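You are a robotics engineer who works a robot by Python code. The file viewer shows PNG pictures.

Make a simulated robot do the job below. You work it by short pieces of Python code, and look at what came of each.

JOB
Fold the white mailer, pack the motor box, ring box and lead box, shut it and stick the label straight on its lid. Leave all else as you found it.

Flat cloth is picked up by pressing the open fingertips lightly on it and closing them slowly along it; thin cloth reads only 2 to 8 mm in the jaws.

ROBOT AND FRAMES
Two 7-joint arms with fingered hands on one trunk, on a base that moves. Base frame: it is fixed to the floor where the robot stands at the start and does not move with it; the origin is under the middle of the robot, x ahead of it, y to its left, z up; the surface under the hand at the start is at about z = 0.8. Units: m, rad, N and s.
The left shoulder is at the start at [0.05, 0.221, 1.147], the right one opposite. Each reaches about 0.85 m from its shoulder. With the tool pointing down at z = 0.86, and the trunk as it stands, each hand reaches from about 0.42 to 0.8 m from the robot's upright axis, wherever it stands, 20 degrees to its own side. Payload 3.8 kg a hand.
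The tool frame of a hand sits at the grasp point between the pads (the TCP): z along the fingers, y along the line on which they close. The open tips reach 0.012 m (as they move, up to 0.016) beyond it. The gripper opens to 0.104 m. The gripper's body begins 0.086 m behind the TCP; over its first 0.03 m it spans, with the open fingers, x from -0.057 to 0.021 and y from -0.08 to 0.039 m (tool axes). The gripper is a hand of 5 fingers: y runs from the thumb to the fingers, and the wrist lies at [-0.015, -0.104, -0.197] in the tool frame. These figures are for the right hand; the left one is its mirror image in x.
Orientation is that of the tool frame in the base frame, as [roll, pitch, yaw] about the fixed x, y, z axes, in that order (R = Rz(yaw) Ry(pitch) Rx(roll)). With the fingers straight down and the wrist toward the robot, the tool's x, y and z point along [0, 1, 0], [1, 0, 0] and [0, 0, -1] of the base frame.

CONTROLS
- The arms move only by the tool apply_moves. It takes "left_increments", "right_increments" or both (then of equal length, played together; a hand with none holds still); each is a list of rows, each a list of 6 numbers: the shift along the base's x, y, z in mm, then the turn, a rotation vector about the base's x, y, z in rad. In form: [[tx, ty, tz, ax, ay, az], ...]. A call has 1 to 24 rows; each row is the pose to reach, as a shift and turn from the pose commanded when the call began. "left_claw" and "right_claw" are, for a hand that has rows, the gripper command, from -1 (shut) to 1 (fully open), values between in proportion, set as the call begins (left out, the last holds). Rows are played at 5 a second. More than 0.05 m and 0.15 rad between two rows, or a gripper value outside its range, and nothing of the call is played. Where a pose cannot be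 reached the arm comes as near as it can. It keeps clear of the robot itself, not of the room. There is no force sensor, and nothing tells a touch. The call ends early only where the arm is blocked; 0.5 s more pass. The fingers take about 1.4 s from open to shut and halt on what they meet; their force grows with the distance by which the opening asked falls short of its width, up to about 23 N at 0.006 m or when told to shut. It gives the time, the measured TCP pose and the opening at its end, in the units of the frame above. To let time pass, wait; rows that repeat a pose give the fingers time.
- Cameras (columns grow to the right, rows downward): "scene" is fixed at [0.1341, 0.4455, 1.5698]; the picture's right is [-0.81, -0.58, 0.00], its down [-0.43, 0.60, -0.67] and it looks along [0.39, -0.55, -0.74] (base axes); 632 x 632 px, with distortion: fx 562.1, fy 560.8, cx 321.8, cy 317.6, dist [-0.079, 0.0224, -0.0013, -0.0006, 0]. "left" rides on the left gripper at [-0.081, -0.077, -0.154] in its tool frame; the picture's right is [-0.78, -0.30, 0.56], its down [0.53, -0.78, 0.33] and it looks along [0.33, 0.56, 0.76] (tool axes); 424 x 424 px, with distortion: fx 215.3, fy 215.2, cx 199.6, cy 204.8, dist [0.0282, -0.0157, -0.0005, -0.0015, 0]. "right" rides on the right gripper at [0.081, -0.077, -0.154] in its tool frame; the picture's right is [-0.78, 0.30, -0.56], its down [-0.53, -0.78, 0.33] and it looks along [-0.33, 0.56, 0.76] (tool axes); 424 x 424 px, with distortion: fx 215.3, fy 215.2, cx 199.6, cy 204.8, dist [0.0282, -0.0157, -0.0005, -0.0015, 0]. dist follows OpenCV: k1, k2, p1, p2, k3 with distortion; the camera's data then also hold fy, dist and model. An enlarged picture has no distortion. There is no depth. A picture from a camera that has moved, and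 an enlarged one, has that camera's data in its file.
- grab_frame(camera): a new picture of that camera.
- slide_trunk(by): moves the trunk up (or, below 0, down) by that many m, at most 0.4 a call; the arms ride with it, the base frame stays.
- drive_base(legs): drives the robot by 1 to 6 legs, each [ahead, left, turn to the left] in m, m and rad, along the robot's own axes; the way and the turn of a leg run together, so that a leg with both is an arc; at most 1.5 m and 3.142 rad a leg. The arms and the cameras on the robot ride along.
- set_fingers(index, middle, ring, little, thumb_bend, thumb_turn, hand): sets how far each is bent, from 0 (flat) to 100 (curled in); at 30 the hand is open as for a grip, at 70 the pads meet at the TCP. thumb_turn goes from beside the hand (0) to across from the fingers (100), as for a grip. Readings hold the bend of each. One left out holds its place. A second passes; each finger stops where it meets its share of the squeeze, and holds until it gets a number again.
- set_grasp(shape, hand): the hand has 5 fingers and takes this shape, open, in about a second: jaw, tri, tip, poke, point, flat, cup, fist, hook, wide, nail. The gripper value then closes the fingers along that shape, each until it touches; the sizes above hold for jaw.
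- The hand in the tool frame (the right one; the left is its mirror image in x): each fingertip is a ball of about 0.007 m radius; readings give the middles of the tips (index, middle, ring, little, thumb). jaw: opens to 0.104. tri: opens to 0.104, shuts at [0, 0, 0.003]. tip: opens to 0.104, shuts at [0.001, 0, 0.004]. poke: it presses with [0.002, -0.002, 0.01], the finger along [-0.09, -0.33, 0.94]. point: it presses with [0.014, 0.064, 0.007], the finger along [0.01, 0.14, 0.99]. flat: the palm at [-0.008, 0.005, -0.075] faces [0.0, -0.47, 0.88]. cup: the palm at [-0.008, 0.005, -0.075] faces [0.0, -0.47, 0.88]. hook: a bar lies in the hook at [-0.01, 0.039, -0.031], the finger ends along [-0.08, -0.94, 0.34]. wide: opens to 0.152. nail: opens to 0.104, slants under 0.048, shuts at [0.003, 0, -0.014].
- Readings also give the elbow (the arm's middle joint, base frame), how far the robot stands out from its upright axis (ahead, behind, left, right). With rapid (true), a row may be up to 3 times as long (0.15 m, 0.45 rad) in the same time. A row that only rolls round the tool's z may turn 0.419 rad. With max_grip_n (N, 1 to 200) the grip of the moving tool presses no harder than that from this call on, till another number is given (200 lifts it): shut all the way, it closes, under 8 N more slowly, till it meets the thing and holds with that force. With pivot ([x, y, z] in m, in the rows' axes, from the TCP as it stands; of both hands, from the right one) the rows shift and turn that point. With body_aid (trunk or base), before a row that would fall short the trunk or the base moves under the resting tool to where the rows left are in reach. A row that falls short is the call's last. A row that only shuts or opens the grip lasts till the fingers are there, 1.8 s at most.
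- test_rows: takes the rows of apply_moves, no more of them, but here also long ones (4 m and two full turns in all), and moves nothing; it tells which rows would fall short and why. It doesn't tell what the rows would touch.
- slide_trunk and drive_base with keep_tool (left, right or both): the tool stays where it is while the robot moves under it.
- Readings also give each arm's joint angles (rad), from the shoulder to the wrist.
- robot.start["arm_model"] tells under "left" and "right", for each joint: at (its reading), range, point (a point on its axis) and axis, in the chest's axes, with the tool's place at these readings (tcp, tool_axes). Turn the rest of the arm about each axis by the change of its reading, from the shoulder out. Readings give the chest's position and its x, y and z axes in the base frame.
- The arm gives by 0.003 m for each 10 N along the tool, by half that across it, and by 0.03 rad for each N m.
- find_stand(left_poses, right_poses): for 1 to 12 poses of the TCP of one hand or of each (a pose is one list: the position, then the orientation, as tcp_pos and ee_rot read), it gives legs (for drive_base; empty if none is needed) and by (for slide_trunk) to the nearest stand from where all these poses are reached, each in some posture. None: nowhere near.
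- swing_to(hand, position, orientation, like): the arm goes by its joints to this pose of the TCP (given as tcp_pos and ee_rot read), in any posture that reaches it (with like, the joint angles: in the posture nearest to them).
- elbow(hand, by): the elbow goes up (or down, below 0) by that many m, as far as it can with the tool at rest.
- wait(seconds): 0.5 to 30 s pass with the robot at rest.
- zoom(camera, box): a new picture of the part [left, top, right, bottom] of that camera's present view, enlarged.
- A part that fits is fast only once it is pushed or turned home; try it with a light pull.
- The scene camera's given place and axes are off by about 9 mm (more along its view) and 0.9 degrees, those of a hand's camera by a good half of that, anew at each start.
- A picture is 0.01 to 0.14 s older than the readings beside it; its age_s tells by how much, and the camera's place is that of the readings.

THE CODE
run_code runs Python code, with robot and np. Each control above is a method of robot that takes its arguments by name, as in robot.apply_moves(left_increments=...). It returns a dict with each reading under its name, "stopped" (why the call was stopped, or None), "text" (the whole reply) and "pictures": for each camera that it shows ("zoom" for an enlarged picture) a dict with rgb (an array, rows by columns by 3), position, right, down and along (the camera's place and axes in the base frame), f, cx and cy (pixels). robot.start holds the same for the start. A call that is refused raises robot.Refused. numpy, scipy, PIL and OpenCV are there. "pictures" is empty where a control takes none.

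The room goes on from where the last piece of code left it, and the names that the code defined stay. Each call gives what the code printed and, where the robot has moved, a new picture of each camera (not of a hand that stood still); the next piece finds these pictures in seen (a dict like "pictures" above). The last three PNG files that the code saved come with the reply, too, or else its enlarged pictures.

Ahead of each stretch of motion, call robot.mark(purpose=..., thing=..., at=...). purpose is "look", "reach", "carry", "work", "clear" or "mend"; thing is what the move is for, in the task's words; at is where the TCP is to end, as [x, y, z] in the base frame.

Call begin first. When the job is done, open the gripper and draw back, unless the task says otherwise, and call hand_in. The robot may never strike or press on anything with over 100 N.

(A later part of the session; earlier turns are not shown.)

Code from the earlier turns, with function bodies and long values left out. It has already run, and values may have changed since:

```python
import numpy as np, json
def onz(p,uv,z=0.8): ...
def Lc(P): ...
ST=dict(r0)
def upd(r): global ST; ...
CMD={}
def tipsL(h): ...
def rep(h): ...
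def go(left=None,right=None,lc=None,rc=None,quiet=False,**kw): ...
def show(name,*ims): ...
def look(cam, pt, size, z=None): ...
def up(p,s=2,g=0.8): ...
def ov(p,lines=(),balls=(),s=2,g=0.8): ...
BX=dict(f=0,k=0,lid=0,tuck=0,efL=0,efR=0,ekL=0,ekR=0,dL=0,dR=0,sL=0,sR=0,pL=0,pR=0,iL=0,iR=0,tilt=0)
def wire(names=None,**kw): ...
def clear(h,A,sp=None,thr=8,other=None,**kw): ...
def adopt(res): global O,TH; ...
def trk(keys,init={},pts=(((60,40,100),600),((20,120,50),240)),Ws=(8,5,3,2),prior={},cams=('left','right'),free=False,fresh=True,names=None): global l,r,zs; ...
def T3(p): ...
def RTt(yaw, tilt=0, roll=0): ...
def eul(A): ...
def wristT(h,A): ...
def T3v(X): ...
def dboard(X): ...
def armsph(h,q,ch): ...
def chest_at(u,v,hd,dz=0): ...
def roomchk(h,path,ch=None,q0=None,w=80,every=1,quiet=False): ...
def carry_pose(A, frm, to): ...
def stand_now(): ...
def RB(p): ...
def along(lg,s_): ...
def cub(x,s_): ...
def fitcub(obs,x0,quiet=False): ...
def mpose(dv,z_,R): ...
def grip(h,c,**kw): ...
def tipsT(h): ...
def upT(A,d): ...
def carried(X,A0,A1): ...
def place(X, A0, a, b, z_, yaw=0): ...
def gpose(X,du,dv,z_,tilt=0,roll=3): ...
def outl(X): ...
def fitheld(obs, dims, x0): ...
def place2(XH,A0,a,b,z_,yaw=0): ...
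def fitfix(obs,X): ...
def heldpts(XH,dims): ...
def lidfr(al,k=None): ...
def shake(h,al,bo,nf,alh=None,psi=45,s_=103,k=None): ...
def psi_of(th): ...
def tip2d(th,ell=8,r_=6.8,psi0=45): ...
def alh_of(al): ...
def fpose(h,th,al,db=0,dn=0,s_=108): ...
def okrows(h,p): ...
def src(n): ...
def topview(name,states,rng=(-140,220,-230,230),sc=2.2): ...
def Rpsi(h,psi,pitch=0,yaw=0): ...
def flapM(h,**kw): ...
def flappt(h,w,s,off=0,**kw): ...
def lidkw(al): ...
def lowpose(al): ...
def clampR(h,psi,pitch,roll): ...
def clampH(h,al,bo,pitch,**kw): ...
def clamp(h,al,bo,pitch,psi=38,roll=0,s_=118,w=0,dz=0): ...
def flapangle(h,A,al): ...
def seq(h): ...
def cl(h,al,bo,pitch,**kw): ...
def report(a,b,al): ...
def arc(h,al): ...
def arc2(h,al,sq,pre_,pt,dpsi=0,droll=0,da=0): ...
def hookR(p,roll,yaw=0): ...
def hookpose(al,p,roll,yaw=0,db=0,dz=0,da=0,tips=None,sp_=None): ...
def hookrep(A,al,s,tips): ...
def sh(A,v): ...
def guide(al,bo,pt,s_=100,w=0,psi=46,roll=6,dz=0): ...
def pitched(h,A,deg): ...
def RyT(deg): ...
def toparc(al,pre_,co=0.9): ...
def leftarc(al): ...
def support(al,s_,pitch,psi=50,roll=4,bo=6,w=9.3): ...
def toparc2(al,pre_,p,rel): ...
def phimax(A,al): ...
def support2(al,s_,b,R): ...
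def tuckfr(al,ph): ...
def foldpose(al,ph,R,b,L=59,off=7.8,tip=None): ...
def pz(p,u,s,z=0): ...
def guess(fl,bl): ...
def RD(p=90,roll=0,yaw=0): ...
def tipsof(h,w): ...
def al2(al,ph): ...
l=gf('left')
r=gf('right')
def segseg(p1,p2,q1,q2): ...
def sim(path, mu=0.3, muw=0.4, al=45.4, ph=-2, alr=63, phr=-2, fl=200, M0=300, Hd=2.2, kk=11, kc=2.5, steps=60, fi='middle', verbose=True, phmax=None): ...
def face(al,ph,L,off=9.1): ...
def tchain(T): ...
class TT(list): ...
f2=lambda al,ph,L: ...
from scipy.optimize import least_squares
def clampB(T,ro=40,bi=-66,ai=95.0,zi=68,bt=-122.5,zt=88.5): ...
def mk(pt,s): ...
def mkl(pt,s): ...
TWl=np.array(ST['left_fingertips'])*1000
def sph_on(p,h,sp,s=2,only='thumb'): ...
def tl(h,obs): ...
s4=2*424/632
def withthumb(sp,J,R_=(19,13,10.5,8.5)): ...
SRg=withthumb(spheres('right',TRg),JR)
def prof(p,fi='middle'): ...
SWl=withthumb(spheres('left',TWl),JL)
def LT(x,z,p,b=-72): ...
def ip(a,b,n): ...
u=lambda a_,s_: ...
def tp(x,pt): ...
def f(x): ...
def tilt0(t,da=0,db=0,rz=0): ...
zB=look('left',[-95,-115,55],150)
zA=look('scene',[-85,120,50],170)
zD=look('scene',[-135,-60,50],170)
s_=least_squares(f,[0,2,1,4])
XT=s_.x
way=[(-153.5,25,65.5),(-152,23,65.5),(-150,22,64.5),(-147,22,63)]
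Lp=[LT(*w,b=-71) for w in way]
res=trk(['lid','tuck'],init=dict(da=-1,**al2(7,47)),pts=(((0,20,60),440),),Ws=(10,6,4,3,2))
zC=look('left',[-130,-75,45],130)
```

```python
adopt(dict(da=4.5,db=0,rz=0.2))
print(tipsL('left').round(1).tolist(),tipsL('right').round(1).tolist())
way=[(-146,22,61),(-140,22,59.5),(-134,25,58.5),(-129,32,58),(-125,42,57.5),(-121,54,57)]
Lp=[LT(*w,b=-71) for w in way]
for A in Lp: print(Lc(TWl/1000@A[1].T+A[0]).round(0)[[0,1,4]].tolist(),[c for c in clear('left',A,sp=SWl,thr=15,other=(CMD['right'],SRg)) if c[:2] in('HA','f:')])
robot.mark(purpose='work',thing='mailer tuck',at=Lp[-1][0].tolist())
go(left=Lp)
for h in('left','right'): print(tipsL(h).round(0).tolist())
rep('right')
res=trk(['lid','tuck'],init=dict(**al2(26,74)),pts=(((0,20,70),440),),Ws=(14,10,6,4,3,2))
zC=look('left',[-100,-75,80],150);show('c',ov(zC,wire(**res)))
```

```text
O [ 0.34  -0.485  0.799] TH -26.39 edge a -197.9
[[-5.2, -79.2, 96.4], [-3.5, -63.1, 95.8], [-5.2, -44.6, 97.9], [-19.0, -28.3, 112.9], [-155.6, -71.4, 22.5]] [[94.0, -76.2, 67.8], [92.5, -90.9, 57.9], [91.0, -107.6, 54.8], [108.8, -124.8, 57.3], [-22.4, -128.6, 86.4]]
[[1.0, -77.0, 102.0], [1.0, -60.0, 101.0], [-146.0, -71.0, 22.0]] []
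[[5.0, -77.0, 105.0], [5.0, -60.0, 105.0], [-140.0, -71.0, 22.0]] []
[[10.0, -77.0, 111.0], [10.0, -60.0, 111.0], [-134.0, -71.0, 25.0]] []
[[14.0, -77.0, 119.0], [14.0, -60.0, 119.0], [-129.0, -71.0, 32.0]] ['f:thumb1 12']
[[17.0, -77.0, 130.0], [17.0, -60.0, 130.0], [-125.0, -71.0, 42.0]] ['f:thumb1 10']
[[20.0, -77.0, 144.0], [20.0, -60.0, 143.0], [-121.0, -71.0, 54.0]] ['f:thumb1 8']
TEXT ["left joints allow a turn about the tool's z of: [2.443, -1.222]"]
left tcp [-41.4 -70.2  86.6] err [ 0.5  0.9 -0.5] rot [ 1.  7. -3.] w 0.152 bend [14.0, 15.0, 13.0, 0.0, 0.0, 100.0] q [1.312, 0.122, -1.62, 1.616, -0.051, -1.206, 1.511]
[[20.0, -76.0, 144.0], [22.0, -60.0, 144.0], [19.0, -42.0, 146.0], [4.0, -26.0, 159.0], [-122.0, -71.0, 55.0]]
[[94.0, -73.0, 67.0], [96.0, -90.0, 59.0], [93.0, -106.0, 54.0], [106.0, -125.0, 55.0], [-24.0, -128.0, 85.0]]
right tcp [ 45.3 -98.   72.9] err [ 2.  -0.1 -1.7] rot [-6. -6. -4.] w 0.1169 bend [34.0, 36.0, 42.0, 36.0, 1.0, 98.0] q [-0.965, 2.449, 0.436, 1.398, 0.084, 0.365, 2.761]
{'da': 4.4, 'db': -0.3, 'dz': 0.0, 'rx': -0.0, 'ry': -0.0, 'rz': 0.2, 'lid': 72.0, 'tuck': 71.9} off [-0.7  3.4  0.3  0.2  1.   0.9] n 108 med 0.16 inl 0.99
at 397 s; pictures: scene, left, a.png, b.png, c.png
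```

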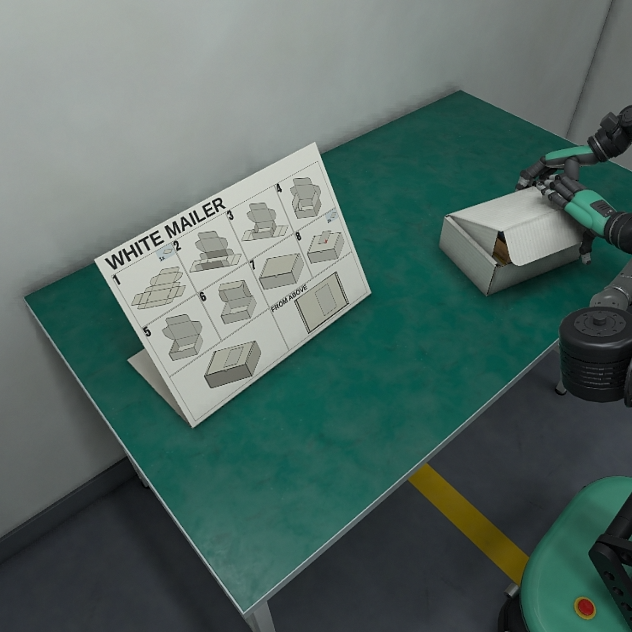

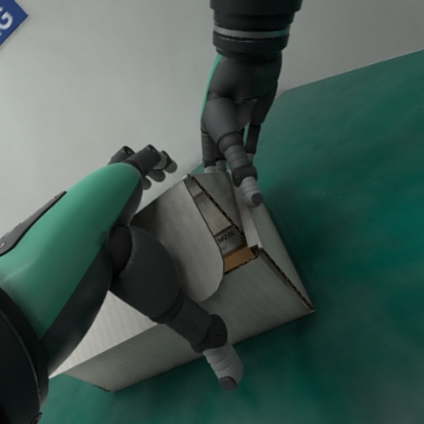

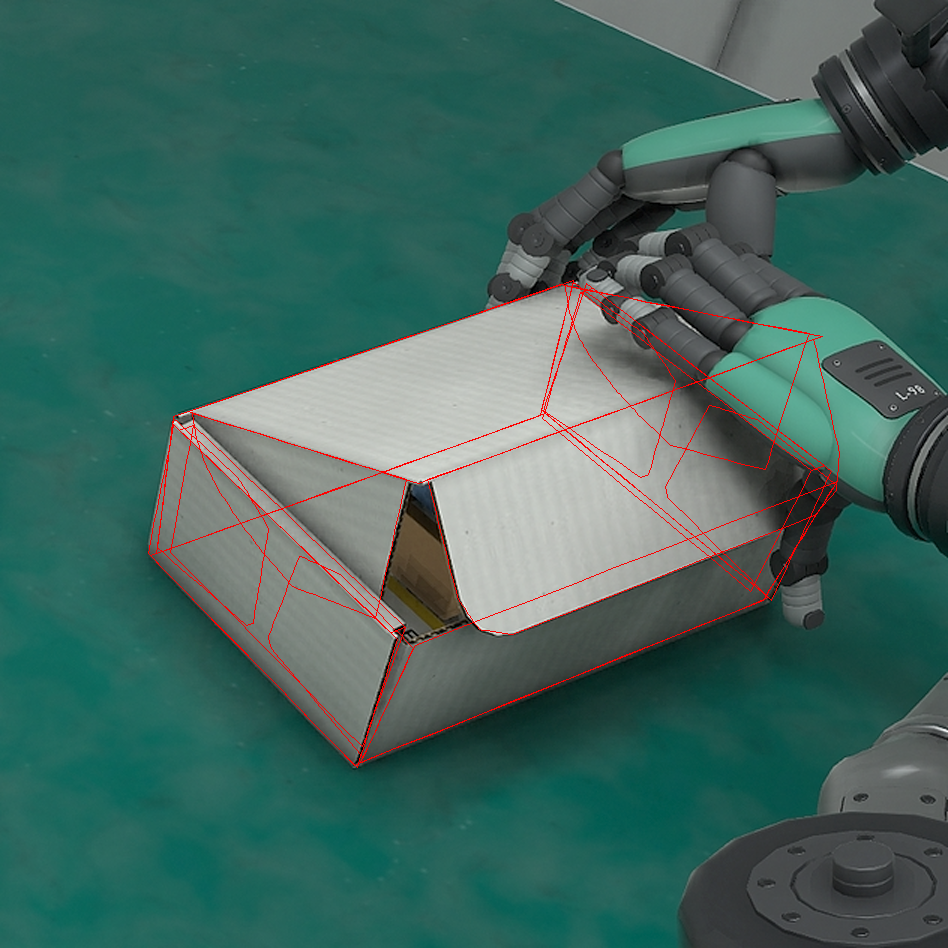

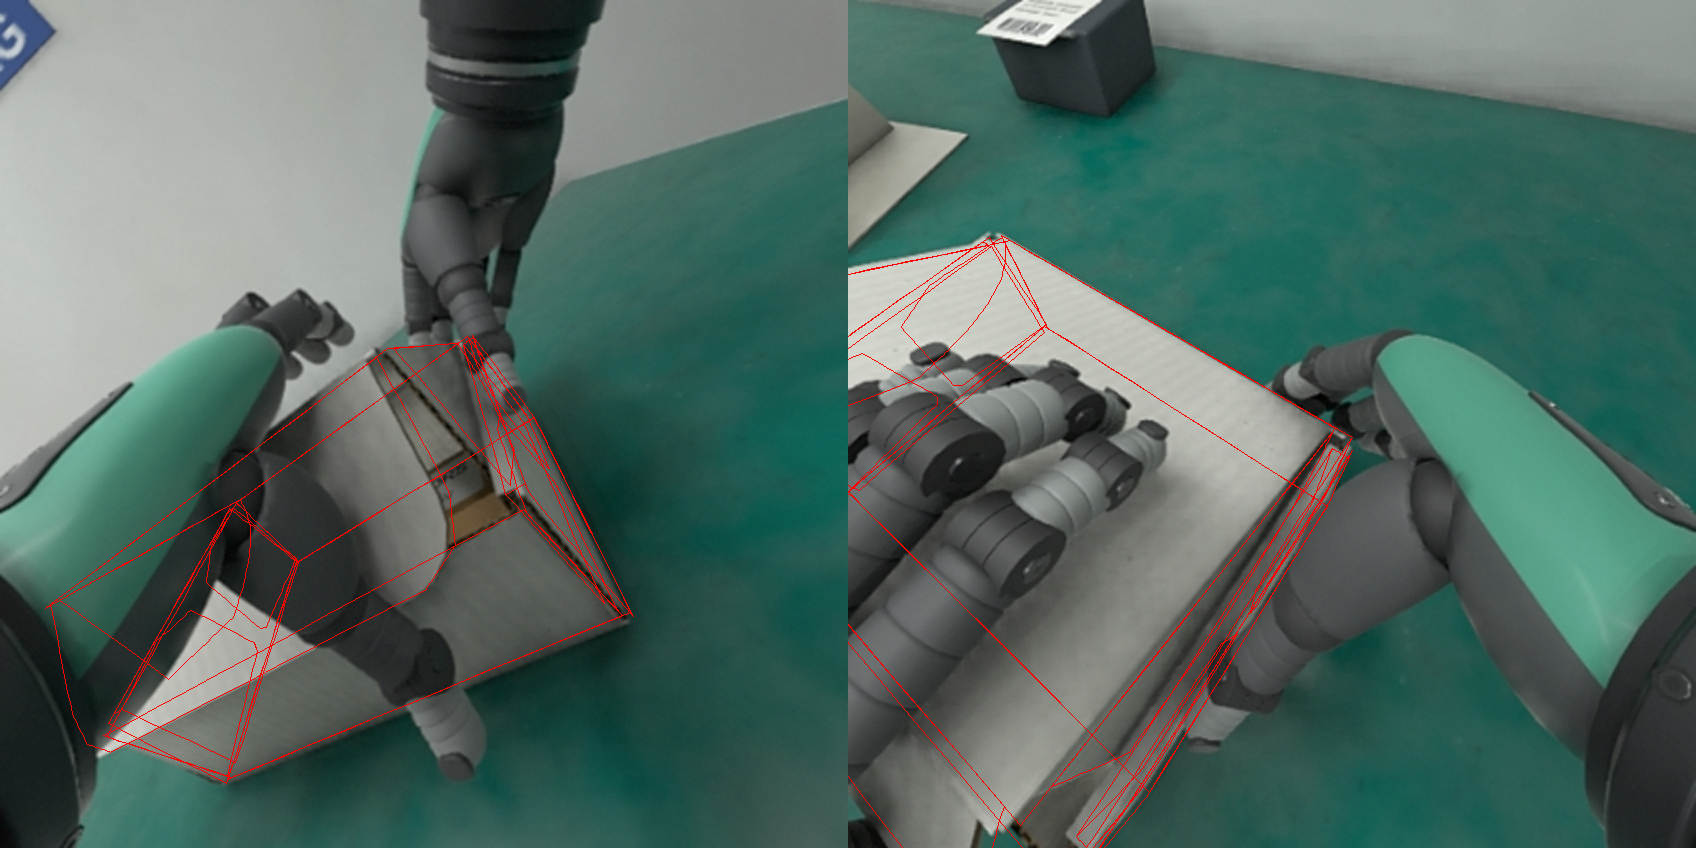

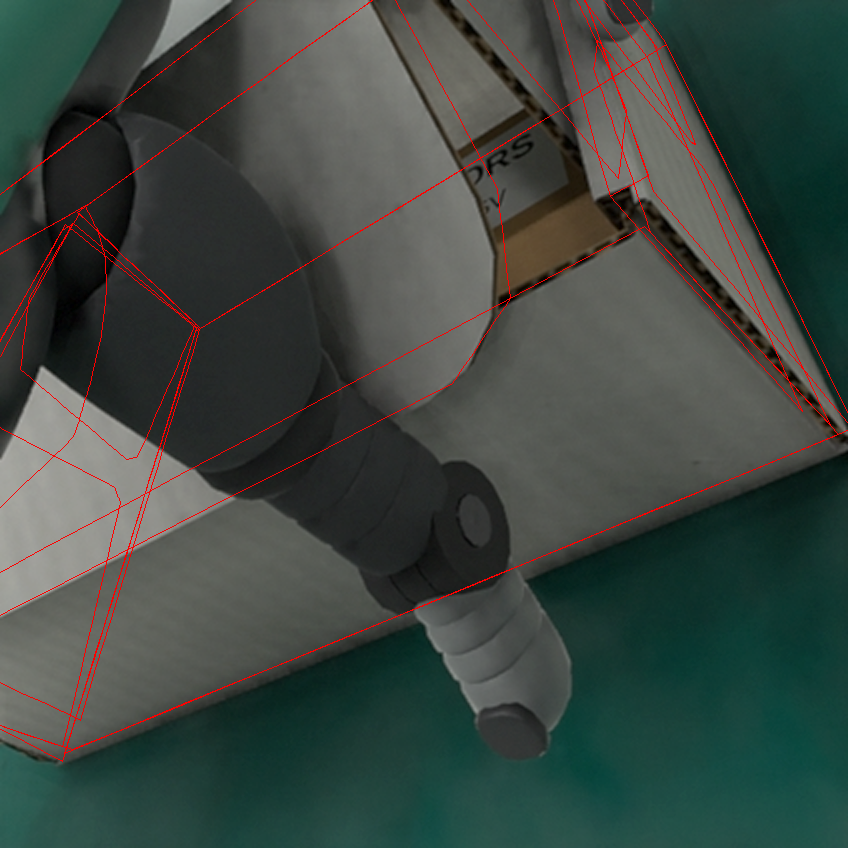

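```python
adopt(dict(da=4.0,db=0,rz=0.2))
print(tipsL('left').round(1).tolist())
way=[(-120,66,56.5),(-113,78,56),(-104,87,56),(-94,92,56),(-86,92.5,56)]
Lp=[LT(*w,b=-70) for w in way]
for A in Lp: print(Lc(TWl/1000@A[1].T+A[0]).round(0)[[0,1,4]].tolist(),[c for c in clear('left',A,sp=SWl,thr=15,other=(CMD['right'],SRg)) if c[:2] in('HA','f:')])
robot.mark(purpose='work',thing='mailer tuck',at=Lp[-1][0].tolist())
go(left=Lp)
for h in('left','right'): print(tipsL(h).round(0).tolist())
rep('right')
res=trk(['lid','tuck'],init=dict(**al2(42,101)),pts=(((0,20,90),440),),Ws=(14,10,6,4,3,2))
zC=look('left',[-70,-75,100],170);zA=look('scene',[-40,60,70],200);show('c',ov(zC,wire(**res)),up(zA,s4,0.7)[:848,:848])
```

```text
O [ 0.343 -0.486  0.799] TH -26.19 edge a -201.7
[[15.7, -76.5, 144.5], [17.3, -60.4, 144.1], [15.3, -42.0, 145.9], [-0.0, -25.7, 159.4], [-126.7, -70.6, 55.0]]
[[20.0, -76.0, 157.0], [21.0, -59.0, 157.0], [-120.0, -70.0, 66.0]] ['f:thumb2 8']
[[27.0, -76.0, 170.0], [27.0, -59.0, 170.0], [-113.0, -70.0, 78.0]] ['f:thumb2 9']
[[36.0, -76.0, 179.0], [36.0, -59.0, 179.0], [-104.0, -70.0, 87.0]] ['f:thumb2 8']
[[46.0, -76.0, 184.0], [46.0, -59.0, 184.0], [-94.0, -70.0, 92.0]] ['f:thumbT 5']
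[[54.0, -76.0, 185.0], [54.0, -59.0, 184.0], [-86.0, -70.0, 93.0]] ['f:thumbT 4']
TEXT ["left joints allow a turn about the tool's z of: [1.396, -1.222]"]
left tcp [ -7.7 -69.4 125.6] err [-0.1  0.7 -1.4] rot [ 2. -1. -1.] w 0.152 bend [14.0, 15.0, 13.0, 0.0, 0.0, 100.0] q [1.395, 0.075, -1.573, 1.511, 0.03, -1.147, 1.464]
[[52.0, -76.0, 185.0], [54.0, -59.0, 185.0], [52.0, -41.0, 187.0], [36.0, -25.0, 200.0], [-88.0, -70.0, 92.0]]
[[88.0, -74.0, 67.0], [85.0, -92.0, 58.0], [85.0, -107.0, 51.0], [101.0, -125.0, 56.0], [-29.0, -128.0, 86.0]]
right tcp [ 40.6 -98.   73.9] err [ 1.6  0.1 -0.7] rot [-8. -6. -4.] w 0.1158 bend [35.0, 39.0, 43.0, 36.0, 1.0, 98.0] q [-0.962, 2.45, 0.436, 1.4, 0.084, 0.365, 2.763]
{'da': 0.9, 'db': -1.4, 'dz': 0.0, 'rx': 0.0, 'ry': 0.0, 'rz': -1.5, 'lid': 51.7, 'tuck': 104.2} off [ 0.3  3.5 -2.1 -4.5  3.6  2.6] n 180 med 0.28 inl 0.98
at 399 s; pictures: scene, left, a.png, b.png, c.png
```

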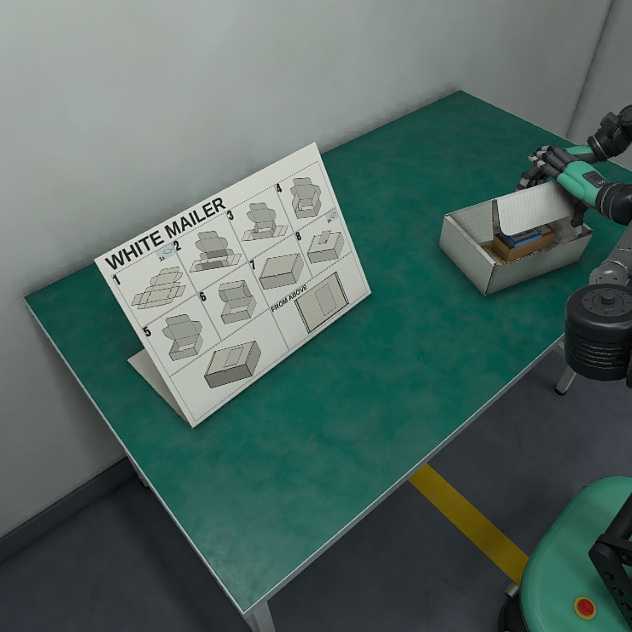

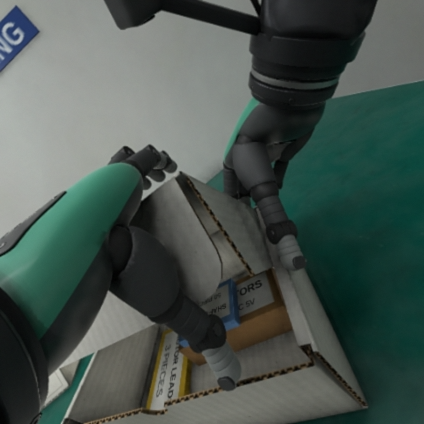

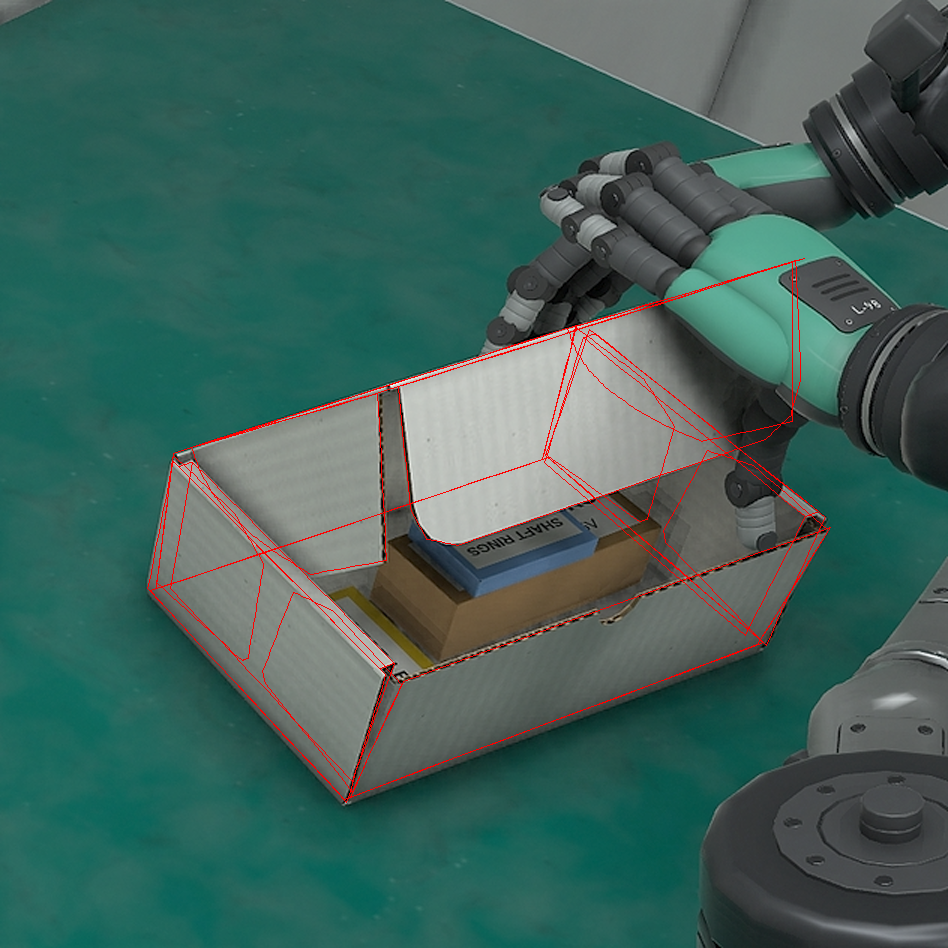

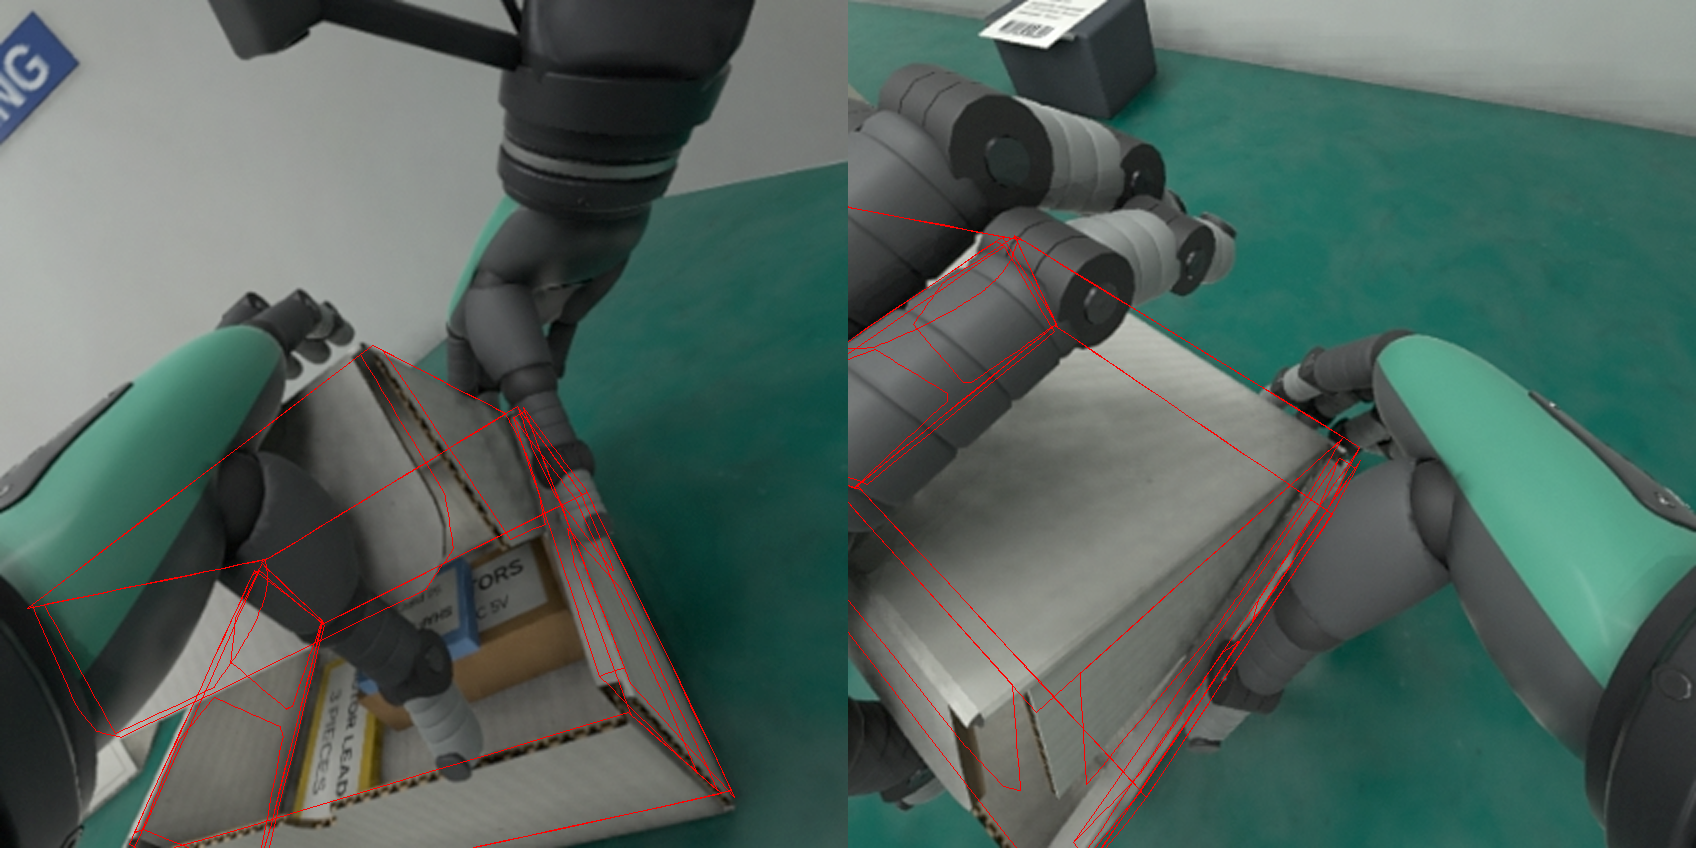

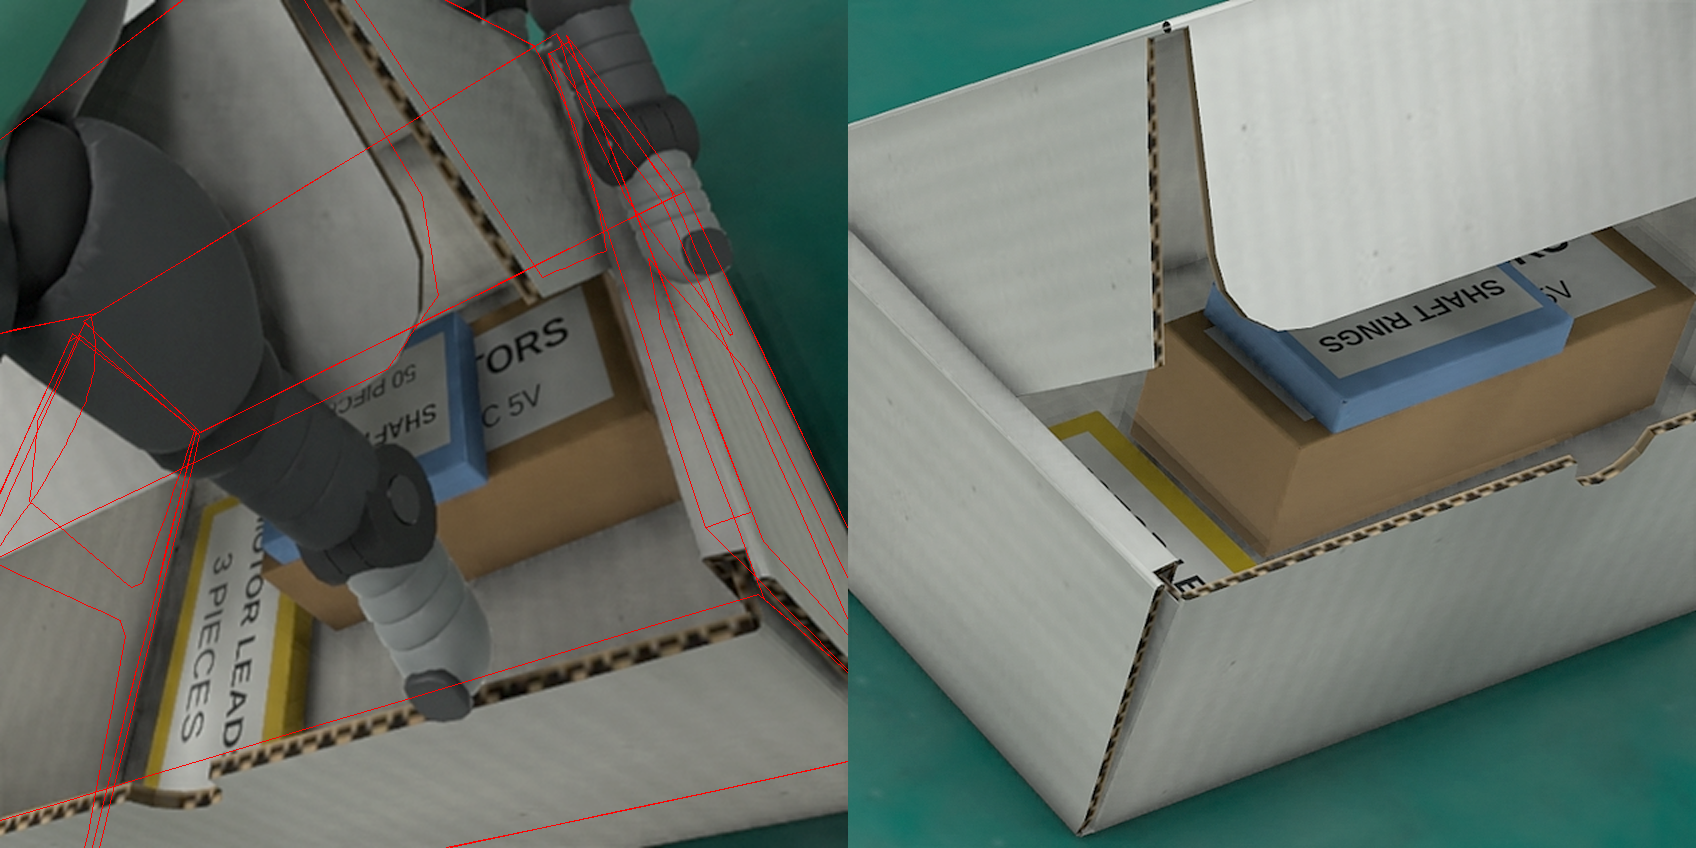

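```python
res=trk(['lid','tuck','f','k'],init=dict(da=-2,db=0,rz=-1,**al2(43,103)),pts=(((0,20,90),440),),Ws=(10,6,4,3,2),fresh=False)
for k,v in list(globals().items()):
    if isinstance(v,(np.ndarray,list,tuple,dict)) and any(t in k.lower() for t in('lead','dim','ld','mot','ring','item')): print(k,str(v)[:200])
zL=look('left',[-30,75,20],170);zM=look('scene',[-20,75,20],130)
show('c',up(zL,2,0.6),up(zM,s4,0.6)[:848,:848])
```

```text
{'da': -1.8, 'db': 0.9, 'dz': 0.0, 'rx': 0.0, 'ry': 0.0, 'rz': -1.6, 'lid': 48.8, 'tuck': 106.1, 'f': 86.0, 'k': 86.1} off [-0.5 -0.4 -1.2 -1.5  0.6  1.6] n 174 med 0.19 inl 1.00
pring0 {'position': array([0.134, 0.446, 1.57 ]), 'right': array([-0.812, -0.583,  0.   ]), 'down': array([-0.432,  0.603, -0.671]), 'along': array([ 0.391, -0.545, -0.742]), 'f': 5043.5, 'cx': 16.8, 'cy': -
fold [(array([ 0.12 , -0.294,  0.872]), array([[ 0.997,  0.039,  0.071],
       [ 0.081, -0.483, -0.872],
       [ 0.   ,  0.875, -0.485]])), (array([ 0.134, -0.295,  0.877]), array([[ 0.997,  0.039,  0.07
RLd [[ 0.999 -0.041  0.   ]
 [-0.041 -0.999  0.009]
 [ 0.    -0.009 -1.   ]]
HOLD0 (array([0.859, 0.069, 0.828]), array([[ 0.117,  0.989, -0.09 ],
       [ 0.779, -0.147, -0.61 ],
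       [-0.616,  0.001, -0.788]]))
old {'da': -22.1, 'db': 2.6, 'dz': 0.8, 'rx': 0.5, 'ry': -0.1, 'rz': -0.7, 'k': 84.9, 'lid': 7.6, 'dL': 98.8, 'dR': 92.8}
at 399 s; pictures: a.png, b.png, c.png
```

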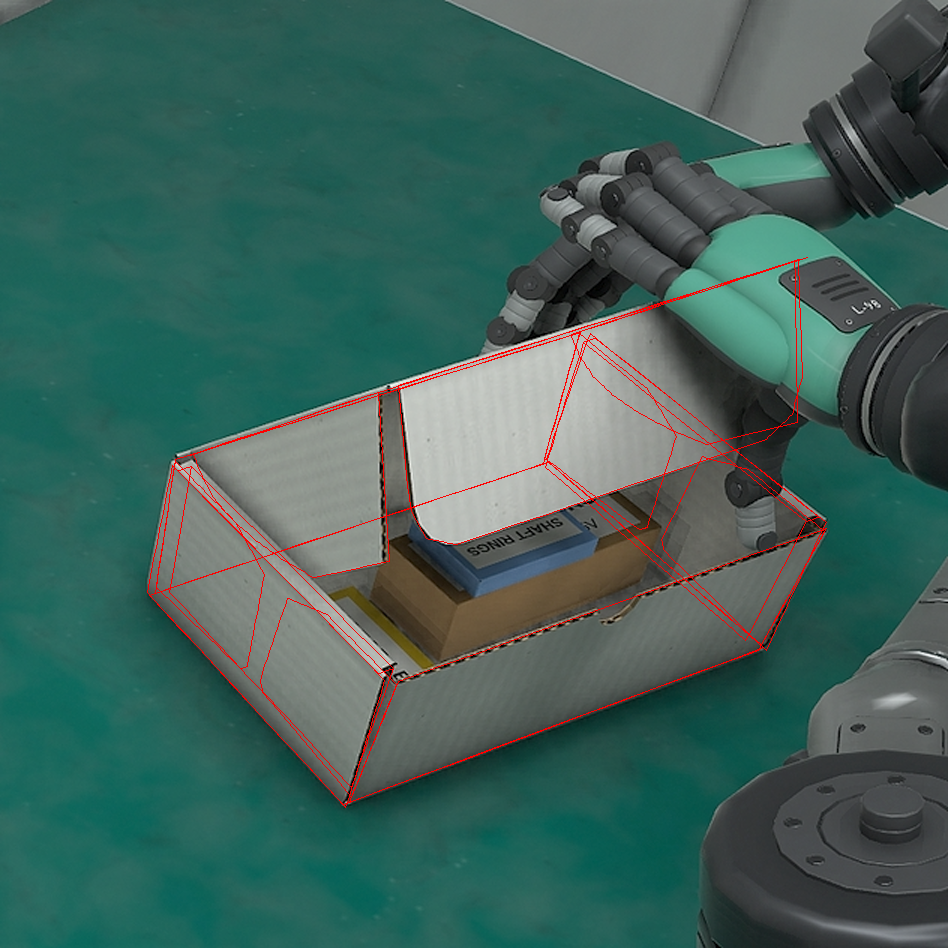

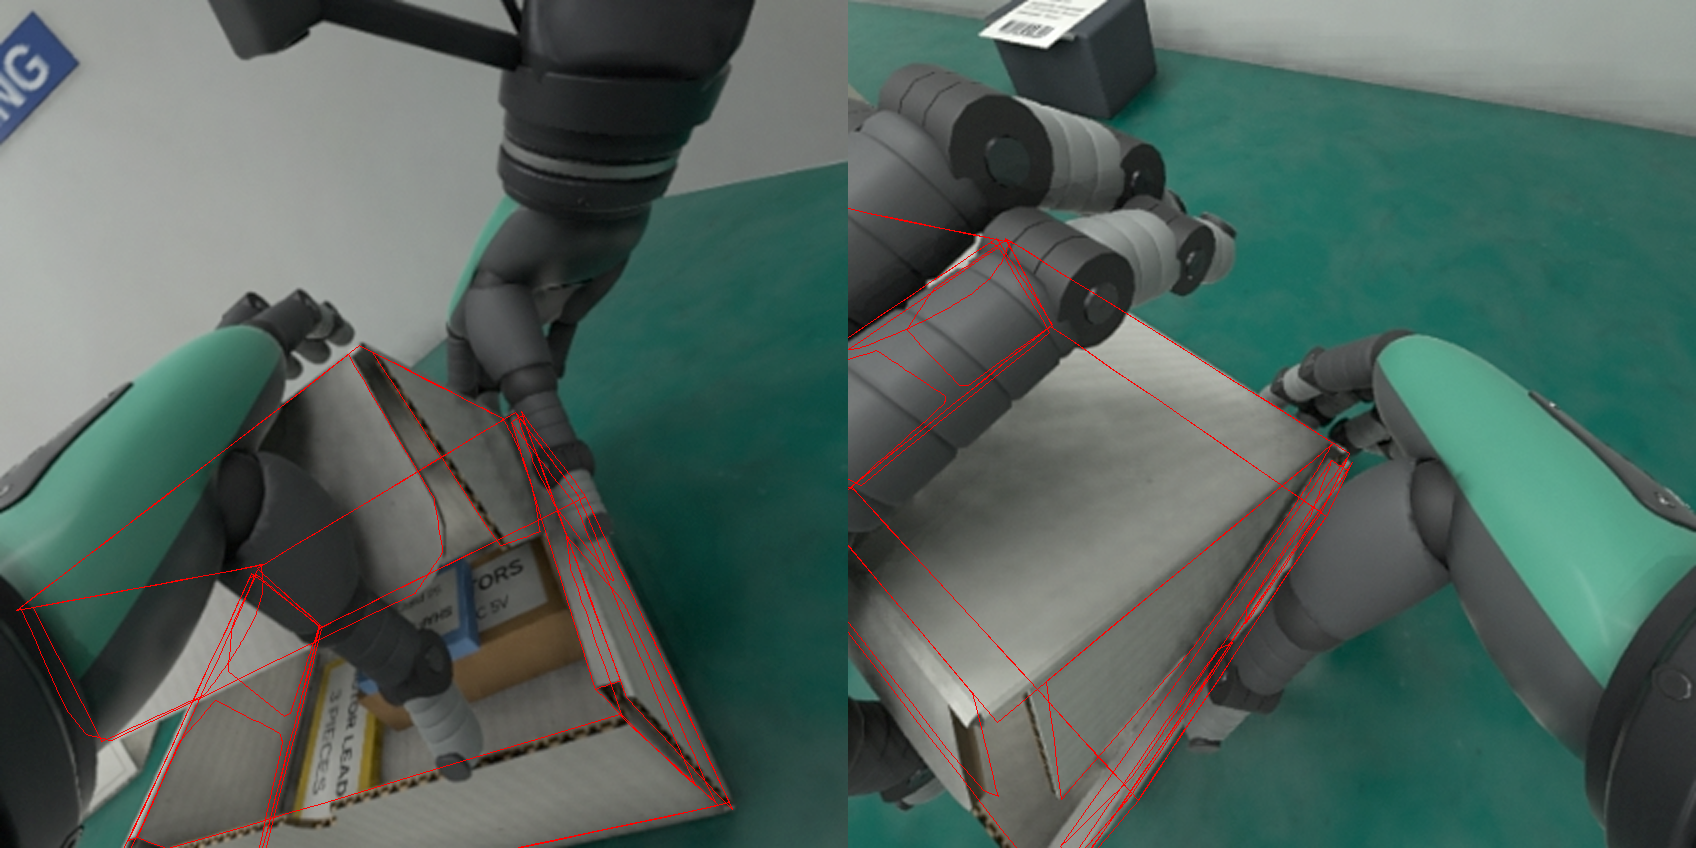

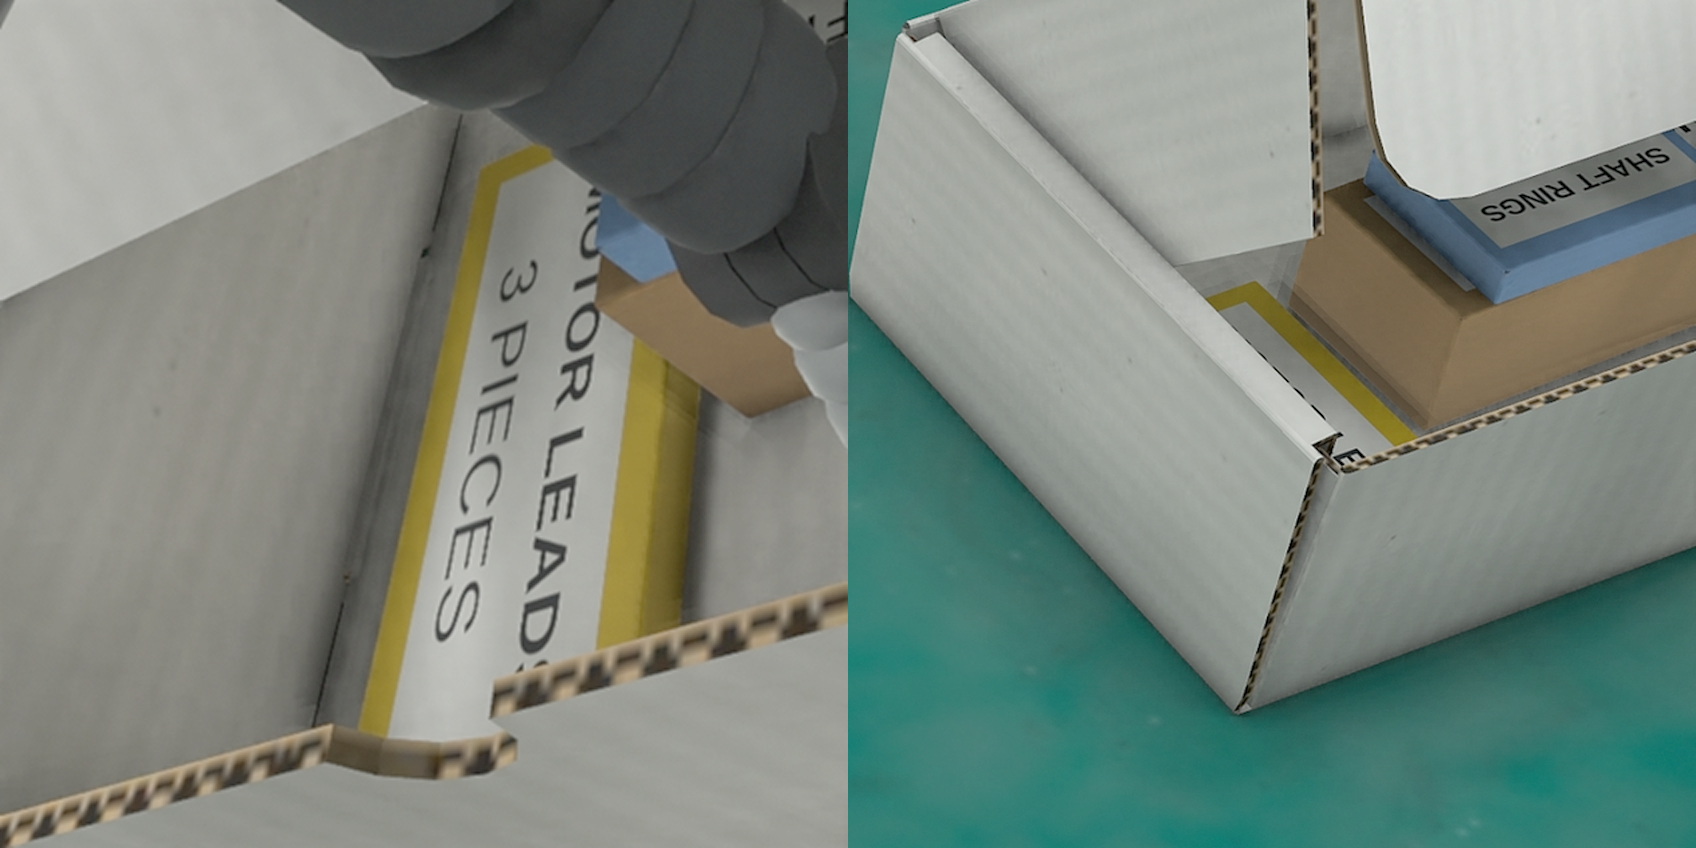

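```python
adopt({k:res[k] for k in('da','db','rz','lid','tuck','f','k')})
for z in(12,16,20,24,28):
    zz=0.7993+z/1000;q_=lambda p,a_,s_:Lc(onz(p,u(a_,s_),zz))[0][:2].round(0)
    b1=q_(zL,(481,167),2);b2=q_(zM,(409,281),s4);t1=q_(zL,(520,262),2);t2=q_(zL,(457,643),2);c=(t1+t2)/2
    print(z,b1,b2,t1,t2,'front end a',2*c[0]-b1[0],'edge pts',q_(zL,(360,730),2),q_(zL,(642,645),2),q_(zM,(560,438),s4))
print(tipsL('left').round(1).tolist(),tipsL('right').round(1).tolist(),BX)
```

```text
O [ 0.342 -0.485  0.799] TH -27.79 edge a -200.2
12 [31. 89.] [32. 37.] [ 9. 72.] [-45.  70.] front end a -67.0 edge pts [-52.  88.] [-52.  33.] [-29.  39.]
16 [28. 84.] [29. 41.] [ 6. 68.] [-47.  66.] front end a -69.0 edge pts [-54.  83.] [-54.  29.] [-32.  43.]
20 [24. 79.] [25. 44.] [ 3. 63.] [-49.  61.] front end a -70.0 edge pts [-56.  78.] [-56.  25.] [-36.  46.]
24 [20. 74.] [22. 48.] [-1. 58.] [-52.  57.] front end a -73.0 edge pts [-58.  73.] [-58.  22.] [-39.  50.]
28 [17. 69.] [18. 52.] [-4. 54.] [-54.  52.] front end a -75.0 edge pts [-60.  68.] [-60.  18.] [-42.  53.]
[[56.1, -74.9, 185.0], [57.3, -58.7, 184.7], [54.6, -40.4, 186.5], [38.3, -24.7, 199.6], [-83.9, -73.2, 92.1]] [[91.8, -72.6, 67.5], [89.8, -90.3, 57.6], [89.6, -105.1, 51.2], [106.8, -123.2, 56.1], [-23.9, -129.6, 86.4]] {'f': 86.0, 'k': 86.1, 'lid': 48.8, 'tuck': 106.1, 'efL': 90, 'efR': 90, 'ekL': 90, 'ekR': 90, 'dL': 89.8, 'dR': 88.7, 'sL': 89.7, 'sR': 90.2, 'pL': 90, 'pR': 90, 'iL': 90, 'iR': 90, 'tilt': 0, 'da': 0.0, 'db': 0.0, 'dz': 0.0, 'rx': 0.0, 'ry': 0.0, 'rz': 0.0}
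at 399 s; pictures: none, as the robot has not moved
```

```python
robot.mark(purpose='work',thing='mailer lid and tuck',at=CMD['left'][0].tolist())
upd(robot.set_fingers(hand='left',index=72,middle=72,ring=72,little=66));print(ST['left_bend'])
upd(robot.wait(seconds=1.0));rep('left');rep('right')
for h in('left','right'): print(tipsL(h).round(0).tolist())
res=trk(['lid','tuck'],init=dict(**al2(25,99)),pts=(((0,20,80),440),),Ws=(14,10,6,4,3,2))
zC=look('left',[-70,-85,90],150);zA=look('scene',[-70,60,90],200);show('c',ov(zC,wire(**res)),up(zA,s4,0.7)[:848,:848])
```

```text
[38.0, 35.0, 42.0, 47.0, 0.0, 100.0]
left tcp [ -4.  -70.4 126. ] err [-0.2  0.7 -1. ] rot [ 8. -5. -8.] w 0.1114 bend [43.0, 41.0, 48.0, 50.0, 0.0, 100.0] q [1.396, 0.079, -1.576, 1.513, 0.026, -1.143, 1.461]
right tcp [ 45.  -99.   74.4] err [ 1.5 -1.2 -0.2] rot [-5. -6. -5.] w 0.1158 bend [35.0, 39.0, 43.0, 36.0, 1.0, 98.0] q [-0.963, 2.45, 0.435, 1.4, 0.084, 0.367, 2.763]
[[33.0, -81.0, 146.0], [36.0, -58.0, 148.0], [26.0, -39.0, 146.0], [15.0, -18.0, 152.0], [-81.0, -61.0, 92.0]]
[[92.0, -74.0, 68.0], [91.0, -90.0, 60.0], [90.0, -106.0, 53.0], [107.0, -125.0, 57.0], [-24.0, -131.0, 87.0]]
{'da': 1.4, 'db': 1.8, 'dz': 0.0, 'rx': 0.0, 'ry': 0.0, 'rz': -1.2, 'lid': 68.5, 'tuck': 94.4} off [-1.6  1.   0.2  0.4  1.5  0.9] n 103 med 0.20 inl 1.00
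at 402 s; pictures: scene, left, a.png, b.png, c.png
```

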